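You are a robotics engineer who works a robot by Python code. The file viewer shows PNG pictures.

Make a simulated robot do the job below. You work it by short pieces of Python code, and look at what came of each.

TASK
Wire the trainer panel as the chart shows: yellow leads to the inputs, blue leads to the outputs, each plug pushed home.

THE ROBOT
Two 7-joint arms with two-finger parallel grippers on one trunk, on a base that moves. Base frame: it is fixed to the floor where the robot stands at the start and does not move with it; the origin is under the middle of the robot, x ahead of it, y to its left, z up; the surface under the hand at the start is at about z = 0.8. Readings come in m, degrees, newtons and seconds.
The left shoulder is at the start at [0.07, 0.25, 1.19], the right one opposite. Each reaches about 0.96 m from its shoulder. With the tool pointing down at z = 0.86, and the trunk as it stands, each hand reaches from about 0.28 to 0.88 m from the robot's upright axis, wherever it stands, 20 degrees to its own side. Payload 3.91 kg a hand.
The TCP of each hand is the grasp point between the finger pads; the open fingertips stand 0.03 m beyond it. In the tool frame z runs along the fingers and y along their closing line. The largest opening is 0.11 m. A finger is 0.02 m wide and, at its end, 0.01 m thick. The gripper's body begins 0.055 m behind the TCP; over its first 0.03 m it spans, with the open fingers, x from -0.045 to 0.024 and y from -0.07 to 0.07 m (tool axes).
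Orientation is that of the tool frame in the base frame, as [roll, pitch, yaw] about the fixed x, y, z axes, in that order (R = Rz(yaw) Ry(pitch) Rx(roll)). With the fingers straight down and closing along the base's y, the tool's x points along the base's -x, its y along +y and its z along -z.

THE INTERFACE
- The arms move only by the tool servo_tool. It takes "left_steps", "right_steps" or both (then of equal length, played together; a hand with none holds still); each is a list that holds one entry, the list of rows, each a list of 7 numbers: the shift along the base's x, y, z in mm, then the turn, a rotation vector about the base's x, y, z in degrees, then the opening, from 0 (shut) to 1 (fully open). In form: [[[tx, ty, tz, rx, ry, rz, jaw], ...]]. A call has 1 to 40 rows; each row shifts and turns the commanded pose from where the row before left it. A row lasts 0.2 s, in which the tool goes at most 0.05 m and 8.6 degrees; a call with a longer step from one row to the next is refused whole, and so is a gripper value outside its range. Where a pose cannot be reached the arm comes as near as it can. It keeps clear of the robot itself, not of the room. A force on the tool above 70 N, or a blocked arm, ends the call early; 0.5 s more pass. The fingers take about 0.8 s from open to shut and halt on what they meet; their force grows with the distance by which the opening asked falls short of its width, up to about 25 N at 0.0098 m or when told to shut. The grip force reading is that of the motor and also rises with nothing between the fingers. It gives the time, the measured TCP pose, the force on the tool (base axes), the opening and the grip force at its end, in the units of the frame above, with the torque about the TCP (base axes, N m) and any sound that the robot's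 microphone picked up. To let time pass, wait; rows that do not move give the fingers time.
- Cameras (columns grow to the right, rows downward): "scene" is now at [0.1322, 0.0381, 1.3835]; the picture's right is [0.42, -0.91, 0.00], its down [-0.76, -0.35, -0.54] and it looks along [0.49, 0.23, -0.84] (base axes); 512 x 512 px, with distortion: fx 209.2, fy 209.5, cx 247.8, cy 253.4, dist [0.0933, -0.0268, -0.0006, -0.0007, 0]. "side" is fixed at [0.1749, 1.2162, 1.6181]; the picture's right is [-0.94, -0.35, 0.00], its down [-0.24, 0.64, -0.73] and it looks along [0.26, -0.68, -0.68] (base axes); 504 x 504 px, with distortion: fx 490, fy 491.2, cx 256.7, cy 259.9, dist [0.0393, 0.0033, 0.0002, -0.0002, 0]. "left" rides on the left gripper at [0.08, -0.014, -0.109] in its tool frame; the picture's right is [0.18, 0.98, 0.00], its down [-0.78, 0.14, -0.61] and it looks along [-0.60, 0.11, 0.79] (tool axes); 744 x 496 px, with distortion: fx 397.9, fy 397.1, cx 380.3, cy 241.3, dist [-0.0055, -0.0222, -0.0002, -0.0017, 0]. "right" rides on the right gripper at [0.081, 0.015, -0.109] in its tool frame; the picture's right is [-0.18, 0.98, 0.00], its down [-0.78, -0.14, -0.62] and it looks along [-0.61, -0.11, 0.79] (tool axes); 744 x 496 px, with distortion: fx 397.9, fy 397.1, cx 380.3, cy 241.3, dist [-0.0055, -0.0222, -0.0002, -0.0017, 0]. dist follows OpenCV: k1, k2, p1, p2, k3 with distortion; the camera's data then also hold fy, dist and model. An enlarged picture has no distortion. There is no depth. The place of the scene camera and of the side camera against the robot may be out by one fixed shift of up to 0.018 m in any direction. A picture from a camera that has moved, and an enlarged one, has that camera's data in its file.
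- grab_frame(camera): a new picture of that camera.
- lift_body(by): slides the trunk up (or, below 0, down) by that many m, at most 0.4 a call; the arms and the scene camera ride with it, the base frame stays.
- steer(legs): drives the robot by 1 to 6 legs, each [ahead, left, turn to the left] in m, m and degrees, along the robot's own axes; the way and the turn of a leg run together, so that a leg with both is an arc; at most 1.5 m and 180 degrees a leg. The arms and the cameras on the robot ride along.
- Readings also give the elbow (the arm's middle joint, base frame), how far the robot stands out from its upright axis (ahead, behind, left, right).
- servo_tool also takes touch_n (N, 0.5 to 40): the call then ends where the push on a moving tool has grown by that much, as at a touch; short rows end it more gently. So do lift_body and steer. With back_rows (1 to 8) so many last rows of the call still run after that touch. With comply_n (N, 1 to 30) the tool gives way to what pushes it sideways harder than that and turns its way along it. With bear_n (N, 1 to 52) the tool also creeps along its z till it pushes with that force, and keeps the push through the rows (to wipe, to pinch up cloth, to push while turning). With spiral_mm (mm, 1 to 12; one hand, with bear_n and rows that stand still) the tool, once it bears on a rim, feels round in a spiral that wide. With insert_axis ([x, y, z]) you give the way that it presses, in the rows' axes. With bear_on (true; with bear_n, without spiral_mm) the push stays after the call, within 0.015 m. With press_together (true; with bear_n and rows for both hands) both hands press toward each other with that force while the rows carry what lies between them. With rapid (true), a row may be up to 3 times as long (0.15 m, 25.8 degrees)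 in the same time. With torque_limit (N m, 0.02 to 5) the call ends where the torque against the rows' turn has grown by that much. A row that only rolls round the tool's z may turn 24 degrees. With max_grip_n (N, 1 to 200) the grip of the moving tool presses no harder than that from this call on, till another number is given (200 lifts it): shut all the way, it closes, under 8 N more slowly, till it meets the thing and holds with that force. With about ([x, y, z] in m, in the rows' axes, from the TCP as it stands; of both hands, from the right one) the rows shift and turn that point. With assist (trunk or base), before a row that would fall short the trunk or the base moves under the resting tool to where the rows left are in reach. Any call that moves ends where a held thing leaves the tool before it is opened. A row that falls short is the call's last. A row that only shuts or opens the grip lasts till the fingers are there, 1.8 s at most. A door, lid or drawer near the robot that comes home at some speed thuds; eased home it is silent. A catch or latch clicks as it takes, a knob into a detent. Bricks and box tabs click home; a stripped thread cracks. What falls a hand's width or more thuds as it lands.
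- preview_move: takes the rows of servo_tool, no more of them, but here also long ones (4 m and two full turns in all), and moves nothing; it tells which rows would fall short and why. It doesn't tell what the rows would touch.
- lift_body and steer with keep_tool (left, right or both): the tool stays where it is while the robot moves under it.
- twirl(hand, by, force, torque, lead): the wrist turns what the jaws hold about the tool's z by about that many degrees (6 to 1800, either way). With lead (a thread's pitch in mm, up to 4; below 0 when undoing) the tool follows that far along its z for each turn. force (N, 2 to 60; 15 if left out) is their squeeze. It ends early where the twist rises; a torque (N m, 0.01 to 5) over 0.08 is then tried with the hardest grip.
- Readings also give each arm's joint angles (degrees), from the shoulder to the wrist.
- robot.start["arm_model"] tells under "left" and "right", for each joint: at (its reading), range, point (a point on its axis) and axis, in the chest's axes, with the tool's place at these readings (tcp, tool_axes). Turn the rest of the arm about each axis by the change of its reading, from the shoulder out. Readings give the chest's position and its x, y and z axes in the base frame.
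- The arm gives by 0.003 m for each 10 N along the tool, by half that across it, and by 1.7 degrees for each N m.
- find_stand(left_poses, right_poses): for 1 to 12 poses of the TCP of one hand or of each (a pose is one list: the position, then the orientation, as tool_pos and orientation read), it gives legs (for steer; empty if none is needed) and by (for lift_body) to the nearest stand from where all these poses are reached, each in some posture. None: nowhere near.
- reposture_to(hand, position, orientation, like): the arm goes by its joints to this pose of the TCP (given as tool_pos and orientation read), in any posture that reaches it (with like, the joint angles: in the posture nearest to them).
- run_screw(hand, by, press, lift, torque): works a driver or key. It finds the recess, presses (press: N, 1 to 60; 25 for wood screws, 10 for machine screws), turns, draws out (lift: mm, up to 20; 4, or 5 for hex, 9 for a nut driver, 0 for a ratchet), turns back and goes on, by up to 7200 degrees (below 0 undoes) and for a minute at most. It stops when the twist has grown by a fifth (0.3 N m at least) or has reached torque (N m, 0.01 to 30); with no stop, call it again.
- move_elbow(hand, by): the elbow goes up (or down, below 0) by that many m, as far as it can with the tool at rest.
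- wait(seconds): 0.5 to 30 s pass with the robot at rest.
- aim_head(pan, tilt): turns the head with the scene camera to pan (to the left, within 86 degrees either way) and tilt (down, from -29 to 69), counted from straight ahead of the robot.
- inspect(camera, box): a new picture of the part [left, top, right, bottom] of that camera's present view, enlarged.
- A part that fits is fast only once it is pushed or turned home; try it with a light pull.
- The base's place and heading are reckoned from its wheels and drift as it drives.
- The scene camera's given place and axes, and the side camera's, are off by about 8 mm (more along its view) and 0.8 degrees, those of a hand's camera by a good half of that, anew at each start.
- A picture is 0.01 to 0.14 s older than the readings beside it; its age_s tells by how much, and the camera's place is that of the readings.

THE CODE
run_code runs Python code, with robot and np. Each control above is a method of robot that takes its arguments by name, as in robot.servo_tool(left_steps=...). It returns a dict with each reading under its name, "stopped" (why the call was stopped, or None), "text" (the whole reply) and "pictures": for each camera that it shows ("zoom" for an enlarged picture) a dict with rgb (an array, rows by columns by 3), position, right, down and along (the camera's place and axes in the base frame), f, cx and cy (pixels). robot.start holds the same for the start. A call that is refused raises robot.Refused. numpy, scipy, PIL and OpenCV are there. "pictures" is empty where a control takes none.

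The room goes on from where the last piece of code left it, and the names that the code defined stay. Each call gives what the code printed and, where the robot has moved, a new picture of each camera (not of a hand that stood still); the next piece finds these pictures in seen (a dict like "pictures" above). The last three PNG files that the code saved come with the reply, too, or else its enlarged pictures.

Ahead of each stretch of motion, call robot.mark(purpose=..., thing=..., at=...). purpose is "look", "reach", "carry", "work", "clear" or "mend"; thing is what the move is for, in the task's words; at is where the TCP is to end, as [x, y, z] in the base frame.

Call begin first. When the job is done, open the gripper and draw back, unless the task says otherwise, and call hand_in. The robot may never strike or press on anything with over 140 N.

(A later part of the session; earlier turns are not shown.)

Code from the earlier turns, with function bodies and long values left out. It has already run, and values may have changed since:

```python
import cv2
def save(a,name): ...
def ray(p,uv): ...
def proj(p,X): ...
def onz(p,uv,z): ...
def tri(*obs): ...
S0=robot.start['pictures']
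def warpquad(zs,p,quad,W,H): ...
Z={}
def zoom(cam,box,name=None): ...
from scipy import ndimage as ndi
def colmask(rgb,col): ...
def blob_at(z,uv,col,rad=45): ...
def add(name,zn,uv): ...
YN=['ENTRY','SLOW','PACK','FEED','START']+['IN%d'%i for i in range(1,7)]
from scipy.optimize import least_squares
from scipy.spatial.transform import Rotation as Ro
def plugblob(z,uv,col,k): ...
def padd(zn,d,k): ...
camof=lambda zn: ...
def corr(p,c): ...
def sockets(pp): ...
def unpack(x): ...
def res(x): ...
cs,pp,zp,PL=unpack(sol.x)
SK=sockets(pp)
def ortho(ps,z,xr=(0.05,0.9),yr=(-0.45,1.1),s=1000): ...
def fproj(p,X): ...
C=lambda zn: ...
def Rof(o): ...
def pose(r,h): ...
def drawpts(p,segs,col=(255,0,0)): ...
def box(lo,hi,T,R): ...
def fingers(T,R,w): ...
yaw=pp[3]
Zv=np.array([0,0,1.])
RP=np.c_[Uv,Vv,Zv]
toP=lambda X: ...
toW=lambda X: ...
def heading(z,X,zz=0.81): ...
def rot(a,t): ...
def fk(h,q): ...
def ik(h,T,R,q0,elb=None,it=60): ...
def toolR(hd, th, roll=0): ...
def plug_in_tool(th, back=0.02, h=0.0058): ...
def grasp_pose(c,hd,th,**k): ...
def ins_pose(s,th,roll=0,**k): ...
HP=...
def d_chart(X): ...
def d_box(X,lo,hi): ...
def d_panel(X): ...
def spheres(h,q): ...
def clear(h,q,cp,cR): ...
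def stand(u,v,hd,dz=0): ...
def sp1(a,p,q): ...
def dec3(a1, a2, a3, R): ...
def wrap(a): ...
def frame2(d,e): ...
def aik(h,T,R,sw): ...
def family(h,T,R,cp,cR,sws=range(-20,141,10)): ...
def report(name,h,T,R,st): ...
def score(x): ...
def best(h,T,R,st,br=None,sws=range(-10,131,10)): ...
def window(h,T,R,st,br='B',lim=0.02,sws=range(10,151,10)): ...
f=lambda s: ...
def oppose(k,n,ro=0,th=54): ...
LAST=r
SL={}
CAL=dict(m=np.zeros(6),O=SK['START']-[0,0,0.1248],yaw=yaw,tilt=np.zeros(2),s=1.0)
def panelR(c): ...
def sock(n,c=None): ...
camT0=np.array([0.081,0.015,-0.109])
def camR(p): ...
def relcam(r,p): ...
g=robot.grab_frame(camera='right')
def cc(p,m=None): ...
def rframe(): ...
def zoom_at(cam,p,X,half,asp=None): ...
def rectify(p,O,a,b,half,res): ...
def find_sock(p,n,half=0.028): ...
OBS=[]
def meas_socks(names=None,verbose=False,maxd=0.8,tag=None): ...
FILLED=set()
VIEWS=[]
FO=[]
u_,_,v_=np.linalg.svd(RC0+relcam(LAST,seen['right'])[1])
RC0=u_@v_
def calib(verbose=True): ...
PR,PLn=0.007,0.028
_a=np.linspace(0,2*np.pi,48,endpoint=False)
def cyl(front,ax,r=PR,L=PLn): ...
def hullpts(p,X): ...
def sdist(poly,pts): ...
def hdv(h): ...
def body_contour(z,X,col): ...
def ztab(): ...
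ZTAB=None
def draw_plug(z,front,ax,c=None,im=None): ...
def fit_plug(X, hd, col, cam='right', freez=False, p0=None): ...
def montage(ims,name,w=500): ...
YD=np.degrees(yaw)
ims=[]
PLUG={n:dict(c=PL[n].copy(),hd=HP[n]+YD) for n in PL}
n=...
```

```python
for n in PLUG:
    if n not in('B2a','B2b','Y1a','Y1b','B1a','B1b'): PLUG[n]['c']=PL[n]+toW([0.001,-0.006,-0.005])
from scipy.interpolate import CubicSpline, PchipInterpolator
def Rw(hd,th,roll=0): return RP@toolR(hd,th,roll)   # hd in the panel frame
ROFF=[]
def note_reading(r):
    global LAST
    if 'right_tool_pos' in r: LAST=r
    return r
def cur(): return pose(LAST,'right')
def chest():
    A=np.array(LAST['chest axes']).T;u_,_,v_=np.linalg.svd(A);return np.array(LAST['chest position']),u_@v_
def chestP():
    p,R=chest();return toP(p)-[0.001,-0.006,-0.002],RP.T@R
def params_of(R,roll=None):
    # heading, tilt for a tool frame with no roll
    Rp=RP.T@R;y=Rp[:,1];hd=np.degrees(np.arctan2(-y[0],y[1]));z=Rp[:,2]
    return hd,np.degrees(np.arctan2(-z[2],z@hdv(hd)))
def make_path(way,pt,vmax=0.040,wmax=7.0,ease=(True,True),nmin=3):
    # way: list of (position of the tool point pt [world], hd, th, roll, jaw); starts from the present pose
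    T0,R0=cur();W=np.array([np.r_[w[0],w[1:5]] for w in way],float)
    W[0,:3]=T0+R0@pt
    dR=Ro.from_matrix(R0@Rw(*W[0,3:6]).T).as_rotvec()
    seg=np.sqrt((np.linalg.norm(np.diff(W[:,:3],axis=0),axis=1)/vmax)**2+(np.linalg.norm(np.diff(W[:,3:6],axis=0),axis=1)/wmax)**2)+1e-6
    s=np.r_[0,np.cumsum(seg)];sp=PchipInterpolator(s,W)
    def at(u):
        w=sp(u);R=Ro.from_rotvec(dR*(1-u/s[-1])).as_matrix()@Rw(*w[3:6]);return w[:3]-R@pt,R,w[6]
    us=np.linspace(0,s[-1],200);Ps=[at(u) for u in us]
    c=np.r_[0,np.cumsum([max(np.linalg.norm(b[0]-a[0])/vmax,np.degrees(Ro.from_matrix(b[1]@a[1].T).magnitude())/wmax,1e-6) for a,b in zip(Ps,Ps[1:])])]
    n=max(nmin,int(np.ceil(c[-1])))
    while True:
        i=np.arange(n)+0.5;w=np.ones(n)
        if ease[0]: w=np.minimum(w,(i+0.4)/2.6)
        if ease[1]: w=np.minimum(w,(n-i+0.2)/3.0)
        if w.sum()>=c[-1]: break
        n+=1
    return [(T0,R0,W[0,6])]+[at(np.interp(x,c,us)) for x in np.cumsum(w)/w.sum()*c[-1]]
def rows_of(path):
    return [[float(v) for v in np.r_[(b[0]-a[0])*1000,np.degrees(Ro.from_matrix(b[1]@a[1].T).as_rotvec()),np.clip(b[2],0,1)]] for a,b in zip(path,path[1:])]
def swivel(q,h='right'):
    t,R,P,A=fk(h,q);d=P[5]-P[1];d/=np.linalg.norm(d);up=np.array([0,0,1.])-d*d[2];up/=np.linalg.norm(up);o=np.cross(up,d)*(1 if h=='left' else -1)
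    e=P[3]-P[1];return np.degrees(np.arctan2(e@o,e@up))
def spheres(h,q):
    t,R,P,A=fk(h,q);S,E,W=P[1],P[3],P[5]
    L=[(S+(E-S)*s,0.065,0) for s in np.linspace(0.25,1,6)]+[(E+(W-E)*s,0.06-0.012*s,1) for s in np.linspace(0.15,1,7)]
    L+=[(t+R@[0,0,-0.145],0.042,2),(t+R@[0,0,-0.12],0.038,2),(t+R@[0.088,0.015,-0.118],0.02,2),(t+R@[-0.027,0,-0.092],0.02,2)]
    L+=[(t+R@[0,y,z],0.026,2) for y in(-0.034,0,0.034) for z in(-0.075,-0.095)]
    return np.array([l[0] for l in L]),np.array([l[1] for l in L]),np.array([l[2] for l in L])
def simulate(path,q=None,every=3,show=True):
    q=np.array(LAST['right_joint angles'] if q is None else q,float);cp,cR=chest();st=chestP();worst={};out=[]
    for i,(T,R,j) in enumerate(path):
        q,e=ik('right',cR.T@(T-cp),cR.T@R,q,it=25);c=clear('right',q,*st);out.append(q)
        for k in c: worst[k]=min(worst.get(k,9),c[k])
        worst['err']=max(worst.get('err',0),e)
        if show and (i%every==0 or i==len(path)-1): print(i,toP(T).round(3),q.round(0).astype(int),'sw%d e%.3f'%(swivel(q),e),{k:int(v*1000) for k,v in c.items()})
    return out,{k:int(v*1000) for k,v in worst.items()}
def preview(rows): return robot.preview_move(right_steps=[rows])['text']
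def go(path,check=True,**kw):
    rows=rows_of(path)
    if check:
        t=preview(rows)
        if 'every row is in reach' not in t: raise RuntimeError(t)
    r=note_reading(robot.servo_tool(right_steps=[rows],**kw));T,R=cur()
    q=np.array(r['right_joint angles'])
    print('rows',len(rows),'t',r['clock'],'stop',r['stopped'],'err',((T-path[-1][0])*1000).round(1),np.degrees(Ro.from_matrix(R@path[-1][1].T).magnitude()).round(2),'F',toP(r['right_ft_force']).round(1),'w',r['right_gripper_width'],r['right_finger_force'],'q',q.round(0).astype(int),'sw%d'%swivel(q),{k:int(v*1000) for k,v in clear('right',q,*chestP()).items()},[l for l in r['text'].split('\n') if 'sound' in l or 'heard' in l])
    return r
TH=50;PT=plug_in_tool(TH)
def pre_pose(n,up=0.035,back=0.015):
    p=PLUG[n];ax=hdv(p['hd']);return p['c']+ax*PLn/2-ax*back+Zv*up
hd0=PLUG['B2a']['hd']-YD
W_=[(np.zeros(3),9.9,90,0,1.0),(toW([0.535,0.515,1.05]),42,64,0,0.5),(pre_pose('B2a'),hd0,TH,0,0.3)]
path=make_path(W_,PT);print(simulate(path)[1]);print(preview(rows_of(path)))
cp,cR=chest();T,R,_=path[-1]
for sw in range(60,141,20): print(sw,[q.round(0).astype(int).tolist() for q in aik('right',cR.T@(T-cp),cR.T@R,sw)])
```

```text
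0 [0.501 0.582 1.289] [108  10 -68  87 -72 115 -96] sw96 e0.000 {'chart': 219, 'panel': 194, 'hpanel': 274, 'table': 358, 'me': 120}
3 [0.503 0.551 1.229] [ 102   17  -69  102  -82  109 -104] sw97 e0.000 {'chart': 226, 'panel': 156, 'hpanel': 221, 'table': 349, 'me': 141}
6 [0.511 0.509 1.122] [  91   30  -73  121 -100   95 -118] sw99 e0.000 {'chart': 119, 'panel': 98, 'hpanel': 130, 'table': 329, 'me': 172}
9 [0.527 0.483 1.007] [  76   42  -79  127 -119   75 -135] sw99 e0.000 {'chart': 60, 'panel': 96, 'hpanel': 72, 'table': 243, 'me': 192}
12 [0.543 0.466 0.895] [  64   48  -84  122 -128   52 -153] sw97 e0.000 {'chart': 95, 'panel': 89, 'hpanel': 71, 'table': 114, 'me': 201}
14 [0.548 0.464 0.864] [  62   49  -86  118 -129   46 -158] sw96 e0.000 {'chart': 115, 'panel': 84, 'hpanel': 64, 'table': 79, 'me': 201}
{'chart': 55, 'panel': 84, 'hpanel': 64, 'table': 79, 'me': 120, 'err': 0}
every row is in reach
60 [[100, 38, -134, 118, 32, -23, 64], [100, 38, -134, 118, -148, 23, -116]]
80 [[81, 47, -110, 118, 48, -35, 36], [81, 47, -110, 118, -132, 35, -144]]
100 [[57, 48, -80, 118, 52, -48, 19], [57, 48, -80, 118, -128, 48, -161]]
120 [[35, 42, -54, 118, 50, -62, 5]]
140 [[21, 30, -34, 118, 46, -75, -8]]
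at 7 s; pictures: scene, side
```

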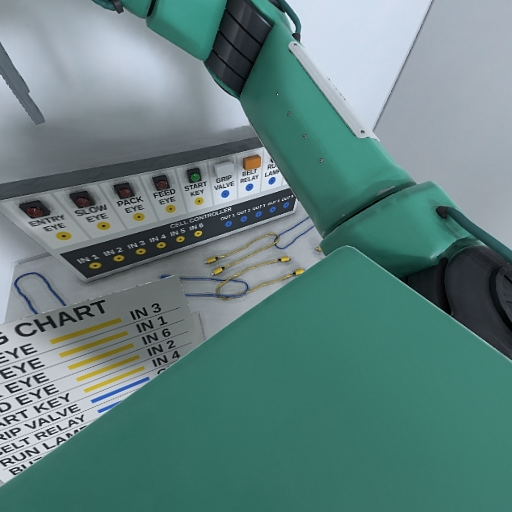

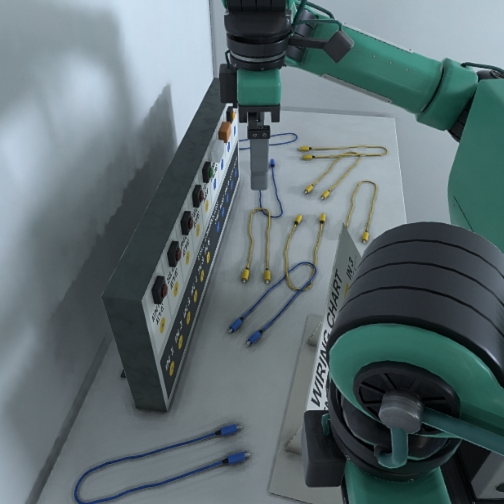

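```python
robot.mark(purpose='reach',thing='first plug of the blue lead for GRIP VALVE - OUT 3',at=list(path[-1][0]))
r=go(path)
print(relcam(LAST,rframe())[0])
n=meas_socks(tag='preB2a');print([(o['n'],(o['off']*1000).round(1).tolist()) for o in n]);calib()
ims=[]
for nm in('B2a','B2b'):
    o=fit_plug(PLUG[nm]['c'],PLUG[nm]['hd'],'b');ims.append(o['im'])
    print(nm,toP(o['c']),round(o['hd']-YD,1),round(o['med'],2),(toP(o['c']-PLUG[nm]['c'])*1000).round(1))
    o=fit_plug(PLUG[nm]['c'],PLUG[nm]['hd'],'b',freez=True);print('  free z',toP(o['c']),round(o['hd']-YD,1),round(o['med'],2))
montage(ims,'a.png')
```

```text
rows 14 t 11.1 stop None err [ 0.1 -2.6  1.7] 0.4 F [-0.  -0.1 -1.2] w 0.0333 0.0 q [  72   49  -98  119 -130   40 -151] sw87 {'chart': 114, 'panel': 86, 'hpanel': 67, 'table': 81, 'me': 205} []
[ 0.0807  0.0142 -0.1077]
[('IN1', [-0.0, -0.6, 0.5]), ('IN2', [-0.0, 0.1, 0.5]), ('IN4', [-0.0, 1.1, 0.7]), ('IN5', [0.0, 1.3, 0.8])]
mount [1.4 1.6 4.4] [-0.39 -0.23  0.02] O(P) [0.6495 0.3285 0.8586] sd [1.  1.1 0.8] yaw 11.9 tilt [ 0.14 -0.06] s 0.9983 rms 0.47
last view err [-0.03 -0.13  0.03] [0.02 0.   0.01]
code26:13: RuntimeWarning: Mean of empty slice.
  n=np.c_[e[:,1],-e[:,0]];n*=np.sign(((pl-pl.mean(0))*n).sum(1))[:,None]
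numpy/_core/_methods.py:136: RuntimeWarning: invalid value encountered in divide
  ret = um.true_divide(
Traceback (most recent call last):
  File "code28", line 7, in <module>
    o=fit_plug(PLUG[nm]['c'],PLUG[nm]['hd'],'b');ims.append(o['im'])
  File "code26", line 46, in fit_plug
    ss=[least_squares(rs,np.r_[c0[:2],hd+dh,[0]*freez],x_scale=np.r_[1e-3,1e-3,3,[1e-3]*freez],diff_step=None,loss='cauchy',f_scale=0.2) for dh in(0,-25,25)]
        ~~~~~~~~~~~~~^^^^^^^^^^^^^^^^^^^^^^^^^^^^^^^^^^^^^^^^^^^^^^^^^^^^^^^^^^^^^^^^^^^^^^^^^^^^^^^^^^^^^^^^^^^^^^^^^^^^^^^^^^^^^^^^^^^
  File "code26", line 45, in rs
    return (sdist(hullpts(z,cyl(cen+ax*PLn/2,ax)),c)+0.5)/pxmm
            ~~~~~^^^^^^^^^^^^^^^^^^^^^^^^^^^^^^^^^^^
  File "code26", line 14, in sdist
    return (pts@n.T-(pl*n).sum(1)).max(1)
           ~~~~~~~~~~~~~~~~~~~~~~~~~~~^^^
ValueError: zero-size array to reduction operation maximum which has no identity
at 11 s; pictures: scene, right, side, 104_zoom.png, 105_zoom.png, 107_zoom.png
```

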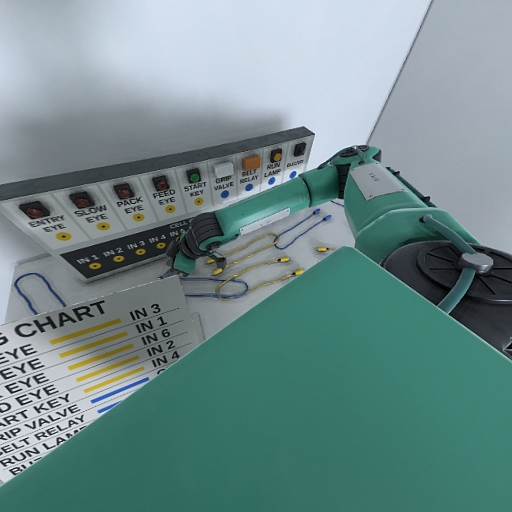

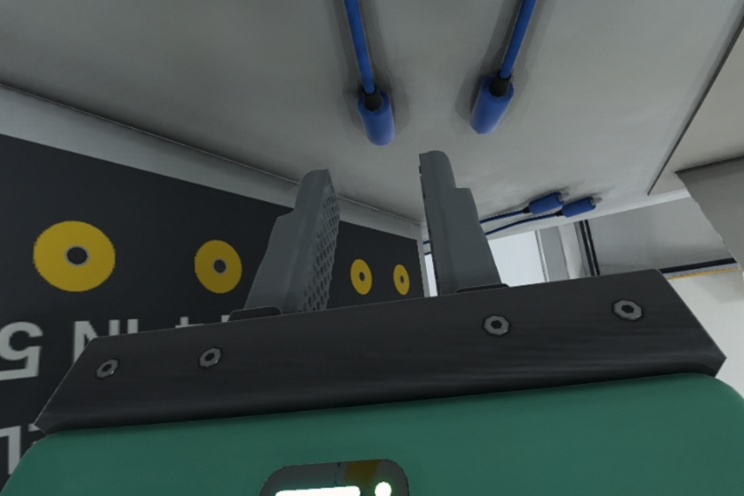

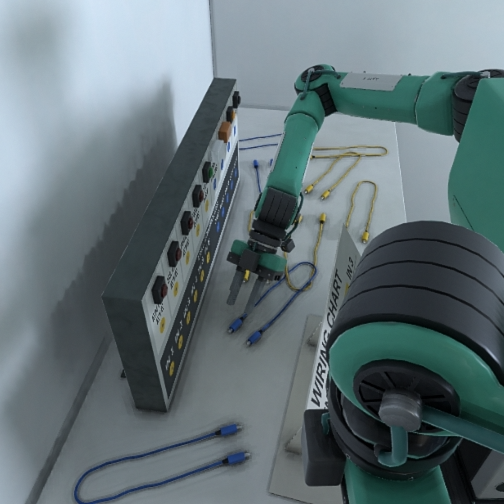

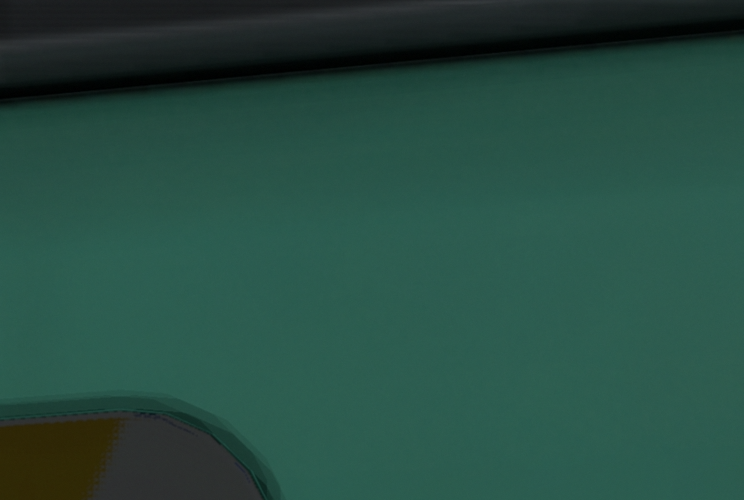

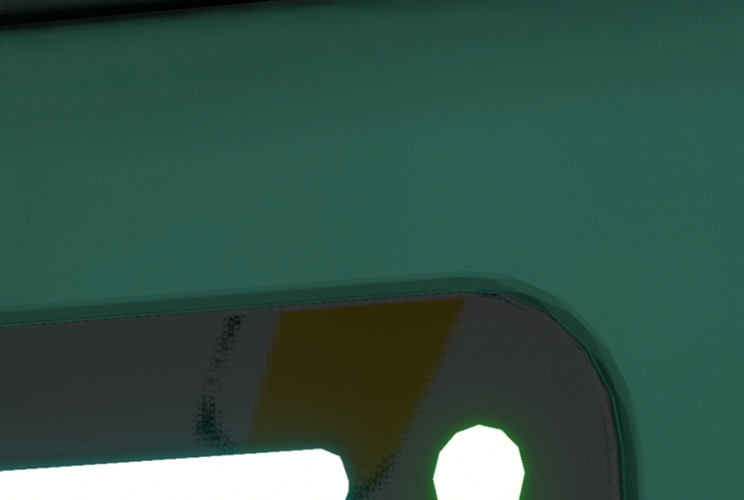

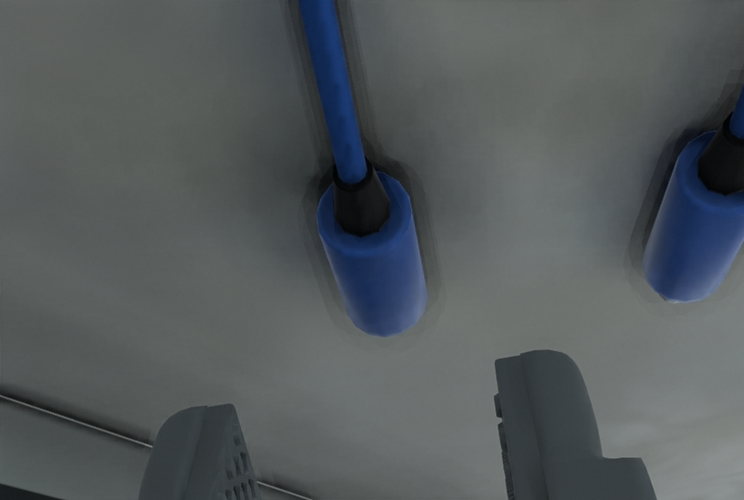

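```python
def hull_only(c,pxmm):
    hp=c[cv2.convexHull(c.astype(np.float32),returnPoints=False)[:,0]]
    return c[sdist(hp,c)>-max(1.0,0.2*pxmm)]
def fit_plug(X,hd,col,cam='right',freez=False,p0=None,z=None):
    X=np.r_[X[:2],ztab()+PR]
    if z is None:
        p=cc(rframe()) if cam=='right' else p0
        d=np.linalg.norm(X-p['position']);z=zoom_at(cam,p,X,max(42,0.03*p['f']/d))
        z=cc(z) if cam=='right' else fixcam(z,cam)
    c,pxmm=body_contour(z,X,col)
    if c is None: return None
    c0=onz(z,(c.max(0)+c.min(0))/2,X[2])[0];c=hull_only(c,pxmm)[::2]
    def rs(x):
        ax=hdv(hd+x[2]);cen=np.r_[c0[:2]+x[:2]/1000,X[2]+(x[3]/1000 if freez else 0)]
        return (sdist(hullpts(z,cyl(cen+ax*PLn/2,ax)),c)+0.5)/pxmm
    k=4 if freez else 3;b=np.array([15,15,70,10.])[:k]
    ss=[least_squares(rs,np.array([0.01,0.01,dh,0.01])[:k],x_scale=np.array([1,1,3,1])[:k],bounds=(-b,b),loss='cauchy',f_scale=0.2) for dh in(0.01,-25,25)]
    s=min(ss,key=lambda s:s.cost);x=s.x;cen=np.r_[c0[:2]+x[:2]/1000,X[2]+(x[3]/1000 if freez else 0)];h=hd+x[2]
    return dict(c=cen,hd=h,med=np.median(np.abs(s.fun)),im=draw_plug(z,cen+hdv(h)*PLn/2,hdv(h)),z=z)
ims=[]
for nm in('B2a','B2b'):
    o=fit_plug(PLUG[nm]['c'],PLUG[nm]['hd'],'b');ims.append(o['im'])
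    print(nm,toP(o['c']),round(o['hd']-YD,1),round(o['med'],2),(toP(o['c']-PLUG[nm]['c'])*1000).round(1))
    o=fit_plug(PLUG[nm]['c'],PLUG[nm]['hd'],'b',freez=True);print('  free z',toP(o['c']),round(o['hd']-YD,1),round(o['med'],2))
p=rframe();T,R=cur()
z=cc(zoom_at('right',cc(p),T+R@[0,0,0.02],70));ims.append(drawpts(z,fingers(T,R,0.0333)))
save(np.hstack(ims[::2]),'a.png')
Rc=camR(p)@RC0.T;print(T,p['position']-Rc@[0.0803,0.0141,-0.1076],path[-1][0],np.degrees(Ro.from_matrix(Rc@R.T).as_rotvec()),np.degrees(Ro.from_matrix(Rc@path[-1][1].T).as_rotvec()))
print(LAST['text'])
```

```text
B2a [0.5662 0.5049 0.8056] 70.4 0.46 [ 4.  11.7  0.5]
  free z [0.5726 0.5122 0.7957] 66.4 0.27
B2b [0.5195 0.5252 0.8056] 63.8 0.6 [0.4 4.6 0.5]
  free z [0.5239 0.5409 0.7975] 63.1 0.27
[0.4409 0.5644 0.8654] [0.4414 0.5637 0.865 ] [0.4408 0.567  0.8637] [-0.1623 -0.0722 -0.3285] [-0.013   0.1292 -0.0167]
clock: 11.1
left_tool_pos: [0.1555, 1.048, 1.251]
left_orientation: [-179.9, -0.1, -158.2]
left_ft_force: [-0.6, 0.2, -0.4]
left_moment: [-0.01, 0.01, 0.05]
left_gripper_width: 0.1103
left_finger_force: 0.0
left_joint angles: [-2.3, 119.0, 20.4, 107.3, 123.1, -96.3, 25.1]
left_elbow: [-0.2139, 1.0521, 1.3902]
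right_tool_pos: [0.4409, 0.5644, 0.8654]
right_orientation: [179.7, 40.1, -102.9]
right_ft_force: [0.0, -0.1, -1.2]
right_moment: [-0.02, 0.0, 0.0]
right_gripper_width: 0.0333
right_finger_force: 0.0
right_joint angles: [71.9, 48.9, -98.4, 119.2, -130.1, 39.8, -151.4]
right_elbow: [0.4249, 0.0859, 1.1014]
right joints allow a turn about the tool's z of: [360.0, -70.0]
trunk travel left (down, up): [-0.625, 0.315]
robot x, y, heading: [-0.0825, 0.4627, 21.6]
stands out: [0.562, 0.29, 0.682, 0.611]
chest position: [-0.0799, 0.4636, 1.1904]
chest axes: [[0.9286, 0.3709, -0.0029], [-0.371, 0.9287, -0.0006], [0.0024, 0.0017, 1.0]]
head pan, tilt: [-36.0, 51.9]
at 11 s; pictures: a.png
```

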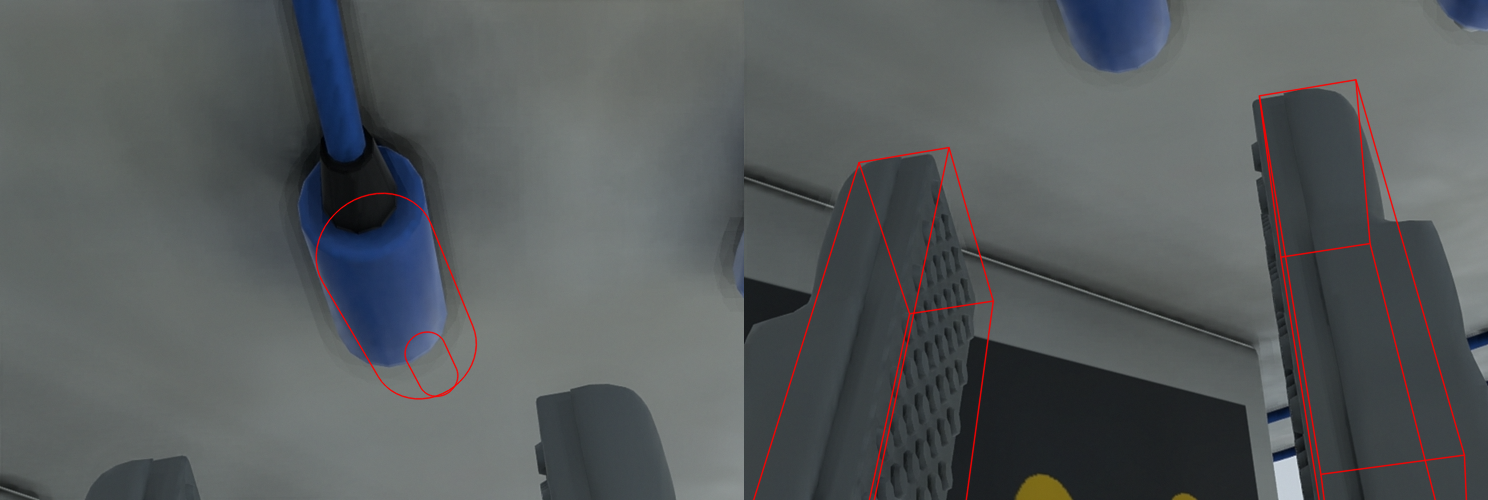

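```python
def colmask(rgb,col,t=None):
    f=rgb.astype(float);R,G,B=f[...,0],f[...,1],f[...,2]
    if col=='y': return ((np.minimum(R,G)-B)/(R+G+B+30)>(t or 0.11))
    else: return ((B-np.maximum(R,G*0.95))/(R+G+B+30)>(t or 0.075))
CT=np.array([0.0805,0.0143,-0.1078])
def cur():
    p=rframe();Rc=camR(p)@RC0.T;u_,_,v_=np.linalg.svd(Rc);Rc=u_@v_
    return p['position']-Rc@CT,Rc
ims=[]
for nm in('B2a','B2b'):
    o=fit_plug(PLUG[nm]['c'],PLUG[nm]['hd'],'b');ims.append(o['im'])
    print(nm,toP(o['c']),round(o['hd']-YD,1),round(o['med'],2),(toP(o['c']-PLUG[nm]['c'])*1000).round(1))
    o=fit_plug(PLUG[nm]['c'],PLUG[nm]['hd'],'b',freez=True);print('  free z',toP(o['c']),round(o['hd']-YD,1),round(o['med'],2))
    c,_=body_contour(o['z'],PLUG[nm]['c'],'b');ims[-1][c[:,1].astype(int),c[:,0].astype(int)]=(0,255,0)
save(np.hstack(ims),'a.png')
```

```text
B2a [0.5628 0.4942 0.8056] 64.1 0.08 [0.5 0.9 0.5]
  free z [0.5643 0.4969 0.8041] 64.1 0.05
B2b [0.5193 0.5216 0.8056] 59.1 0.06 [0.2 1.  0.5]
  free z [0.5199 0.5242 0.8044] 58.9 0.06
at 11 s; pictures: a.png
```

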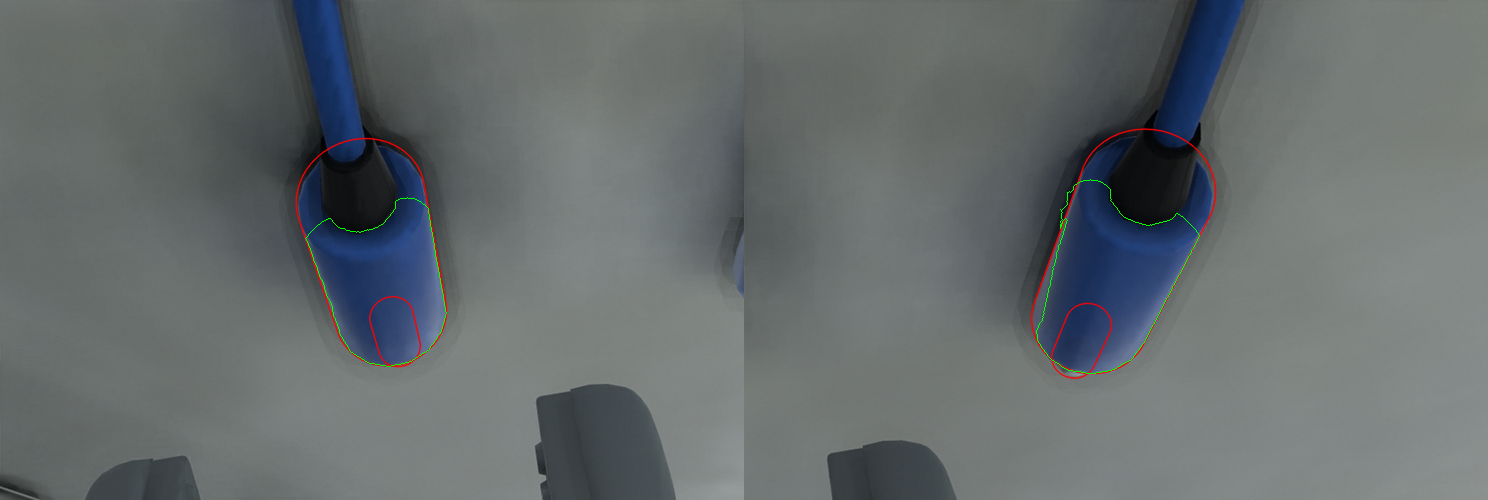

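```python
o=fit_plug(PLUG['B2a']['c'],PLUG['B2a']['hd'],'b');PLUG['B2a']=dict(c=(o['c']+PLUG['B2a']['c'])/2*[1,1,0]+[0,0,o['c'][2]],hd=o['hd']+0.3)
PT=plug_in_tool(TH,back=0.0205,h=0.0061)
def front_of(n): p=PLUG[n];return p['c']+hdv(p['hd'])*PLn/2
def line_path(T1,R1,j0,j1,fr):
    T0,R0=cur();rv=Ro.from_matrix(R1@R0.T).as_rotvec()
    return [(T0,R0,j0)]+[(T0+(T1-T0)*s,Ro.from_rotvec(rv*s).as_matrix()@R0,j0+(j1-j0)*s) for s in fr]
R1=Rw(PLUG['B2a']['hd']-YD,TH);T1=front_of('B2a')-R1@PT
path=line_path(T1,R1,0.3,0.25,[0.2,0.5,0.76,0.92,1.0,1.0,1.0])
robot.mark(purpose='reach',thing='first plug of the blue lead for GRIP VALVE - OUT 3',at=list(T1))
r=go(path);print([l for l in r['text'].split('\n') if 'force' in l])
p=rframe();T,R=cur()
z=cc(zoom_at('right',cc(p),T+R@[0,0,0.025],60));z['rgb']=draw_plug(z,front_of('B2a'),hdv(PLUG['B2a']['hd']));a=drawpts(z,fingers(T,R,r['right_gripper_width']))
s=zoom('side',[205,285,265,345])
save(np.hstack([a,s['rgb'][:500]]),'a.png')
print(R.T@(front_of('B2a')-T),PT)
```

```text
rows 7 t 12.6 stop None err [-0.8 -1.4  1.7] 0.24 F [-0.3 -0.5  0.3] w 0.0284 0.0 q [  68   45  -98  115 -134   38 -150] sw88 {'chart': 125, 'panel': 92, 'hpanel': 61, 'table': 46, 'me': 197} []
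['left_ft_force: [0.6, -0.3, -0.6]', 'left_mean force: [-0.04, 0.51, 0.11]', 'left_finger_force: 0.0', 'right_ft_force: [-0.2, -0.6, 0.3]', 'right_mean force: [-0.26, -0.77, 0.9]', 'right_finger_force: 0.0']
[-0.0097 -0.0006  0.0408] [-0.0096  0.      0.0385]
at 13 s; pictures: scene, right, side, a.png
```

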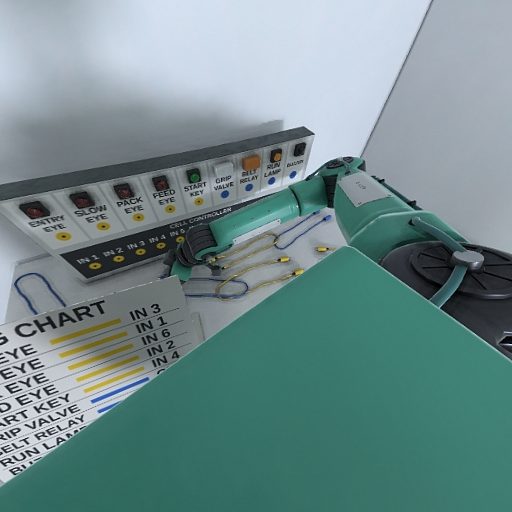

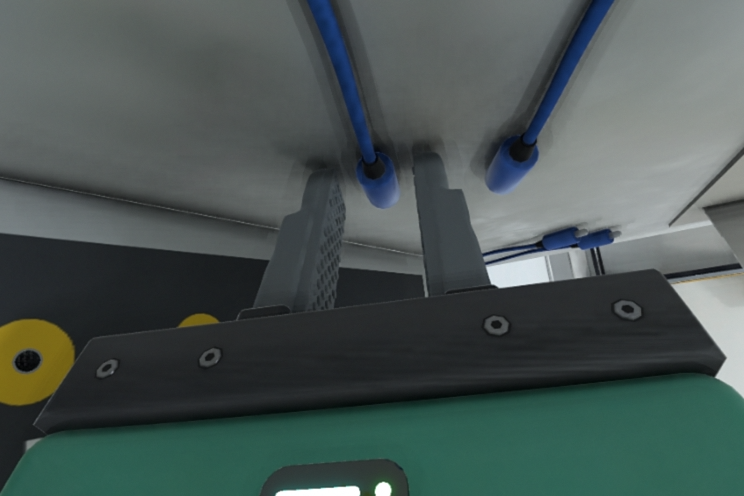

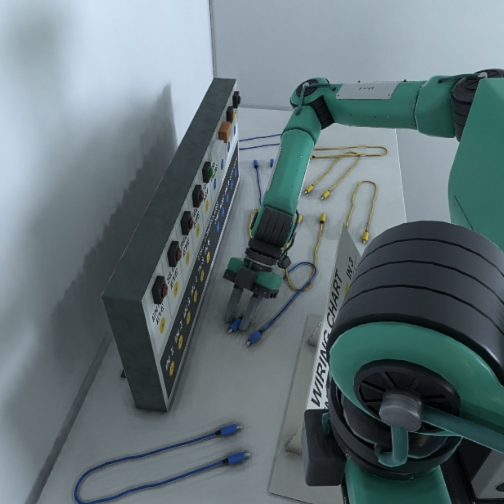

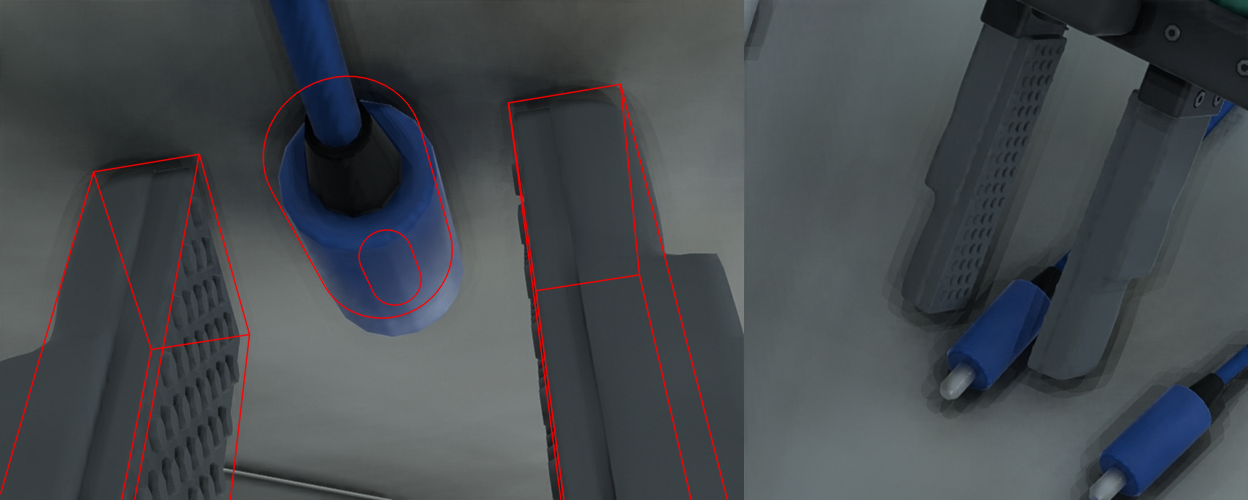

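```python
for nm in('B2a','B2b'):
    o=fit_plug(PLUG[nm]['c'],PLUG[nm]['hd'],'b',freez=True);print(nm,'free z',toP(o['c']),round(o['hd']-YD,1),round(o['med'],2))
    z=o['z'];v=o['c']-z['position'];ax=hdv(PLUG[nm]['hd']);s=((PLUG[nm]['c']-z['position'])@ax)/(v@ax);print('   at old axial place',toP(z['position']+v*s),toP(PLUG[nm]['c']))
p=cc(rframe());z=cc(zoom_at('right',p,sock('IN5'),60));print(fproj(z,sock('IN5')))
im=z['rgb'].copy();cv2.drawMarker(im,tuple(int(v) for v in fproj(z,sock('IN5'))[0]),(255,0,0),0,40,1);save(im,'a.png')
print(z['f']/((sock('IN5')-z['position'])@z['along'])/1000,'px/mm')
T,R=cur();print(T,LAST['right_tool_pos'],T1)
cp,cR=chest();t,r_,_,_=fk('right',LAST['right_joint angles']);print(cp+cR@t)
```

```text
B2a free z [0.5626 0.4956 0.807 ] 64.0 0.09
   at old axial place [0.5617 0.4941 0.8076] [0.5625 0.4937 0.8056]
B2b free z [0.5182 0.5214 0.8074] 59.3 0.07
   at old axial place [0.5182 0.5211 0.8075] [0.5191 0.5206 0.8051]
[[120.6876 251.1401]]
12.541258025367318 px/mm
[0.4433 0.5802 0.8307] [0.4435, 0.5814, 0.8296] [0.4441 0.5817 0.8289]
[0.4417 0.579  0.8311]
at 13 s; pictures: a.png
```

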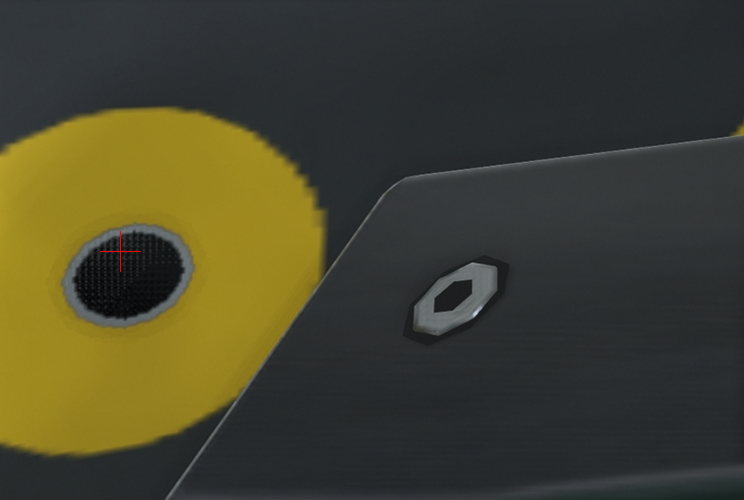

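```python
CT=np.array([0.0805,0.0143,-0.1083])
def blend(T,R,p):
    Rc=camR(p)@RC0.T;u_,_,v_=np.linalg.svd(Rc+R);Rm=u_@v_
    return 0.85*T+0.15*(p['position']-Rm@CT),Rm
_CUR={}
def cur():
    if _CUR.get('id') is not LAST: _CUR.update(id=LAST,v=blend(*pose(LAST,'right'),rframe()))
    return _CUR['v'][0].copy(),_CUR['v'][1].copy()
def nomcam(T,R):
    Rc=R@RC0;return dict(position=T+R@CT,right=Rc[:,0],down=Rc[:,1],along=Rc[:,2])
def mountc(p,m):
    q=dict(p);Rc=camR(p);q['position']=p['position']+Rc@m[:3];q['right'],q['down'],q['along']=(Rc@Ro.from_rotvec(m[3:]).as_matrix()).T;return q
def cc(p,m=None):
    if m is not None: return mountc(p,m)
    q=dict(p);q.update(nomcam(*cur()));return mountc(q,CAL['m'])
_rf=rframe
def rframe():
    return _rf()
old={0:(np.array([0.3702,0.67295,1.28925]),Rof([-179.9,-0.1,-158.2])),1:(np.array([0.4409,0.5644,0.8654]),Rof([179.7,40.1,-102.9]))}
for o in OBS: o['p']=nomcam(*blend(*old[o['view']],o['p']))
def meas_socks(names=None,verbose=False,maxd=0.45,tag=None):
    p=cc(rframe());new=[];T,R=cur();w=LAST['right_gripper_width']
    for n in (names or SL):
        if n in FILLED: continue
        X=sock(n);uv=fproj(p,X)[0];d=np.linalg.norm(X-p['position'])
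        if not(10<uv[0]<734 and 10<uv[1]<340-uv[0]*0.1) or d>maxd or (X-p['position'])@panelR(CAL)[:,0]/d<0.25: continue
        z=cc(zoom_at('right',p,X,max(42,0.024*400/d)));b=find_sock(z,n,0.021)
        if b is None or b[2]>0.0003 or not 0.012<b[1]<0.0142:
            if verbose: print(n,'rejected',b and (round(b[1],4),round(b[2],5)))
            continue
        v=camR(z).T@(b[0]-z['position']);new.append(dict(n=n,p=nomcam(T,R),v=v/np.linalg.norm(v),d=d,view=len(VIEWS),off=(b[0]-X)@panelR(CAL)))
    if new: VIEWS.append(tag);OBS.extend(new)
    print('sockets',[(o['n'],(o['off'][1:]*1000).round(1).tolist()) for o in new])
    return new
camT0=CT
calib()
o=fit_plug(PLUG['B2a']['c'],PLUG['B2a']['hd'],'b',freez=True);T,R=cur();print(toP(o['c']),o['hd']-YD,R.T@(o['c']+hdv(o['hd'])*0.014-T),PT)
robot.mark(purpose='reach',thing='first plug of the blue lead for GRIP VALVE - OUT 3',at=list(T))
r=note_reading(robot.servo_tool(right_steps=[[[0,0,0,0,0,0,0]]]))
print(r['clock'],r['right_gripper_width'],r['right_finger_force'],r['right_ft_force'],r['stopped'])
T,R=cur();p=cc(rframe())
z=cc(zoom_at('right',p,T+R@[0,0,0.025],60));z['rgb']=draw_plug(z,T+R@PT,R@toolR(0,TH).T@[1,0,0]);a=drawpts(z,fingers(T,R,r['right_gripper_width']))
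s=zoom('side',[205,285,265,345])
save(np.hstack([a,s['rgb'][:500]]),'a.png')
```

```text
mount [2.3 1.7 3.8] [-0.28 -0.37 -0.02] O(P) [0.6478 0.3286 0.8596] sd [1.  1.  0.8] yaw 11.86 tilt [0.07 0.01] s 0.999 rms 0.44
last view err [ 0.06 -0.07  0.03] [ 0.01  0.   -0.01]
[0.5621 0.4962 0.8063] 63.86996618355508 [-0.0116  0.0006  0.0402] [-0.0096  0.      0.0385]
13.2 0.0129 25.7 [-1.0, 0.0, 3.1] None
at 13 s; pictures: scene, right, side, a.png
```

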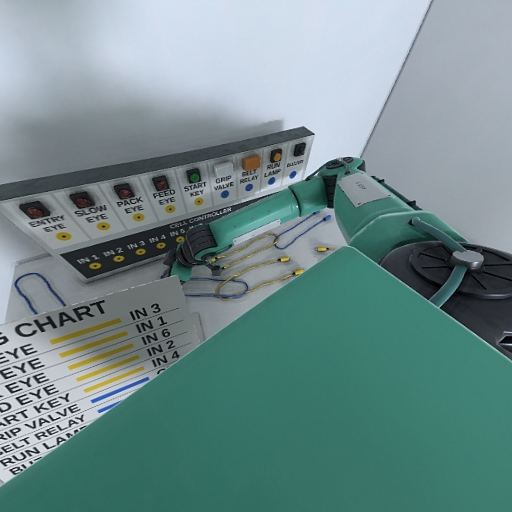

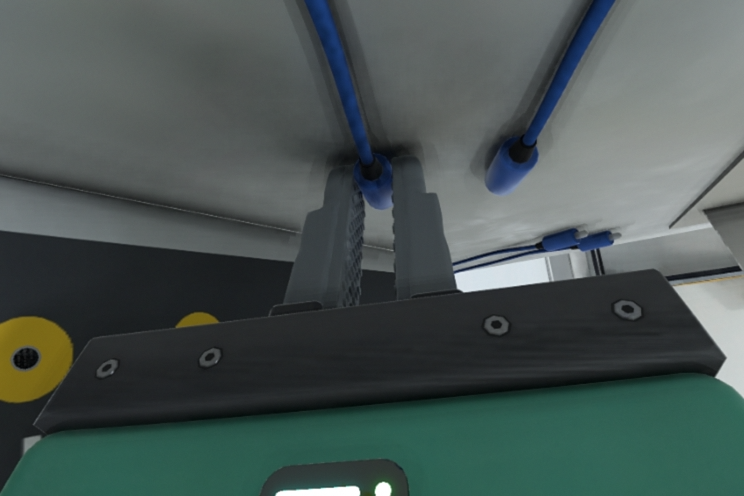

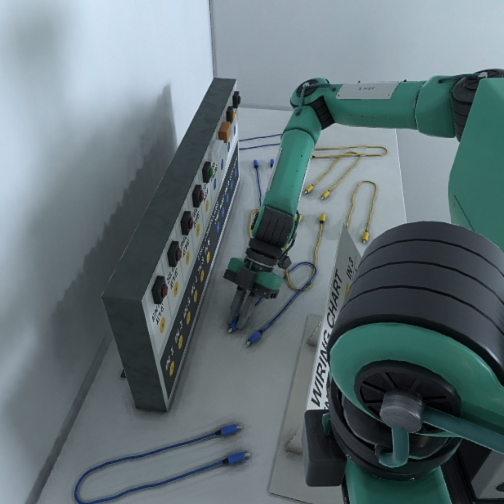

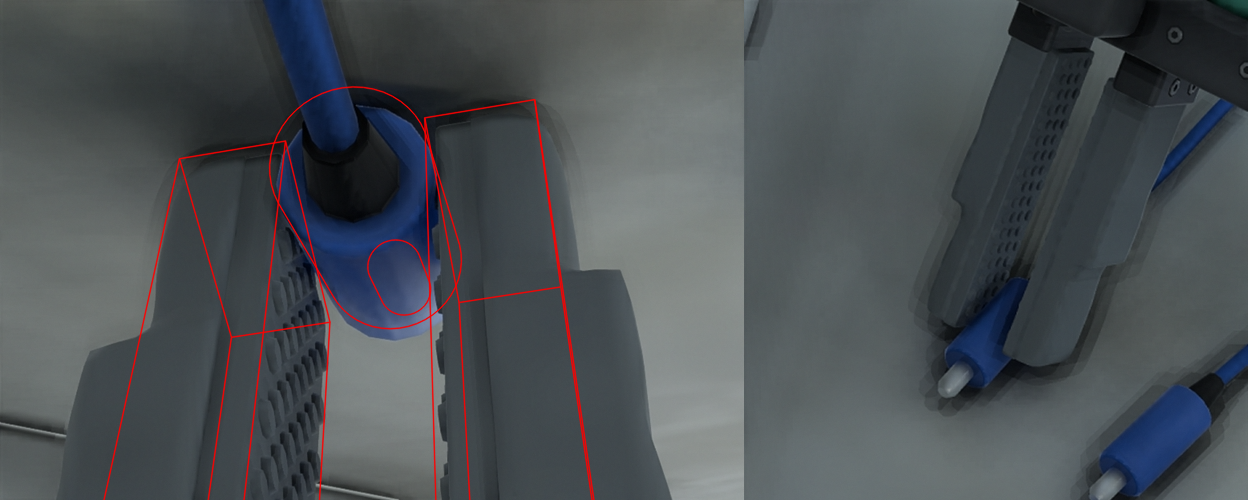

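```python
def cone(rear,ax):
    e1=np.cross(ax,[0.03,0.05,1.]);e1/=np.linalg.norm(e1);e2=np.cross(ax,e1);c=np.outer(np.cos(_a),e1)+np.outer(np.sin(_a),e2)
    return np.r_[rear+c*0.0041,rear-ax*0.010+c*0.0026]
def fit_held(col,th,pt,yaw0=0):
    T,R=cur();p=cc(rframe());B=R@toolR(0,th).T   # plug frame: x along the pin, y left, z up
    F0=T+R@pt;z=cc(zoom_at('right',p,F0-B[:,0]*0.014,46));w=LAST['right_gripper_width']
    c,pxmm=body_contour(z,F0-B[:,0]*0.014,col)
    if c is None: return None
    keep=np.ones(len(c),bool)
    for s in(1,-1):
        fb=np.array([[x,s*y,zz] for x in(-.011,.011) for y in(w/2-0.0006,w/2+.01) for zz in(-.03,.031)])@R.T+T
        keep&=sdist(hullpts(z,fb),c)>0.3*pxmm
    c=c[keep]
    def geo(x):
        ax=B@Ro.from_euler('zy',[x[2],-x[3]],degrees=True).as_matrix()[:,0]
        g=F0-B[:,0]*0.019+B@np.array([x[4],x[0],x[1]])/1000;return g+ax*0.019,ax
    def rs(x):
        F,ax=geo(x);a=(sdist(hullpts(z,cyl(F,ax)),c)+0.5)/pxmm;b=(sdist(hullpts(z,cone(F-ax*PLn,ax)),c)-0.5)/pxmm
        return np.r_[np.where(np.abs(a)<np.abs(b),a,b),x[0]*0.1,x[2]*0.1,x[4]*0.15]
    ss=[least_squares(rs,np.array([0.01,dz,0.01,dp,0.01]),loss='cauchy',f_scale=0.15,bounds=([-4,-8,-15,-45,-8],[4,8,15,45,8])) for dz,dp in((0.5,0.01),(1.5,0.01),(-1,0.01),(0.5,8),(0.5,-8))]
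    s=min(ss,key=lambda s:s.cost);F,ax=geo(s.x);im=draw_plug(z,F,ax)
    cv2.polylines(im,[(hullpts(z,cone(F-ax*PLn,ax))*16).astype(np.int32)],True,(255,0,0),1,cv2.LINE_AA,4)
    im[c[:,1].astype(int),c[:,0].astype(int)]=(0,255,0)
    print('held: side %.1f up %.1f yaw %.1f pitch %.1f axial %.1f med %.2f n %d'%(*s.x,np.median(np.abs(s.fun)),len(c)))
    return dict(pt=R.T@(F-T),ax=R.T@ax,im=im,x=s.x)
h0=fit_held('b',TH,PT)
def PW(u,v,z): return toW([u,v,z])
def pre_ins(n,gap=0.026,dz=-0.003): return sock(n)-panelR(CAL)[:,0]*gap+Zv*dz
HDP=lambda: np.degrees(CAL['yaw'])-YD
W_=[(np.zeros(3),64,TH,0,0),(PW(0.555,0.48,0.87),62,TH,0,0),(PW(0.545,0.34,0.945),36,TH,0,0),(PW(0.585,0.16,0.895),6,TH,0,0),(pre_ins('OUT3'),HDP(),TH,0,0)]
path=make_path(W_,PT,vmax=0.035);print(simulate(path,show=False)[1])
robot.mark(purpose='carry',thing='blue plug to OUT 3',at=list(path[-1][0]))
r=go(path)
meas_socks(tag='preOUT3',verbose=True);calib()
h1=fit_held('b',TH,PT)
save(np.hstack([h0['im'],h1['im']]),'a.png')
```

```text
held: side 0.0 up -0.2 yaw -0.3 pitch 2.8 axial 1.9 med 0.08 n 371
{'chart': 102, 'panel': 88, 'hpanel': 59, 'table': 45, 'me': 196, 'err': 0}
rows 16 t 16.8 stop None err [-0.   1.5 -2.4] 0.53 F [-0.1  0.1 -0.9] w 0.0129 25.1 q [  67   84  -95  125 -151   52 -103] sw77 {'chart': 288, 'panel': 113, 'hpanel': 79, 'table': 94, 'me': 254} []
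OUT3 rejected (np.float64(0.0129), np.float64(0.00417))
sockets [('OUT1', [-0.6, -0.2]), ('OUT2', [-0.3, -0.2]), ('OUT4', [-0.0, 0.1]), ('OUT5', [0.0, 0.2])]
mount [2.2 1.8 3.6] [-0.27 -0.36  0.02] O(P) [0.6479 0.3283 0.8595] sd [0.5 0.5 0.6] yaw 11.86 tilt [0.07 0.01] s 0.9994 rms 0.42
last view err [-0.13 -0.04  0.06] [0.04 0.01 0.  ]
held: side -2.5 up 3.4 yaw -12.8 pitch 14.7 axial 0.6 med 0.21 n 304
at 17 s; pictures: scene, right, side, a.png
```

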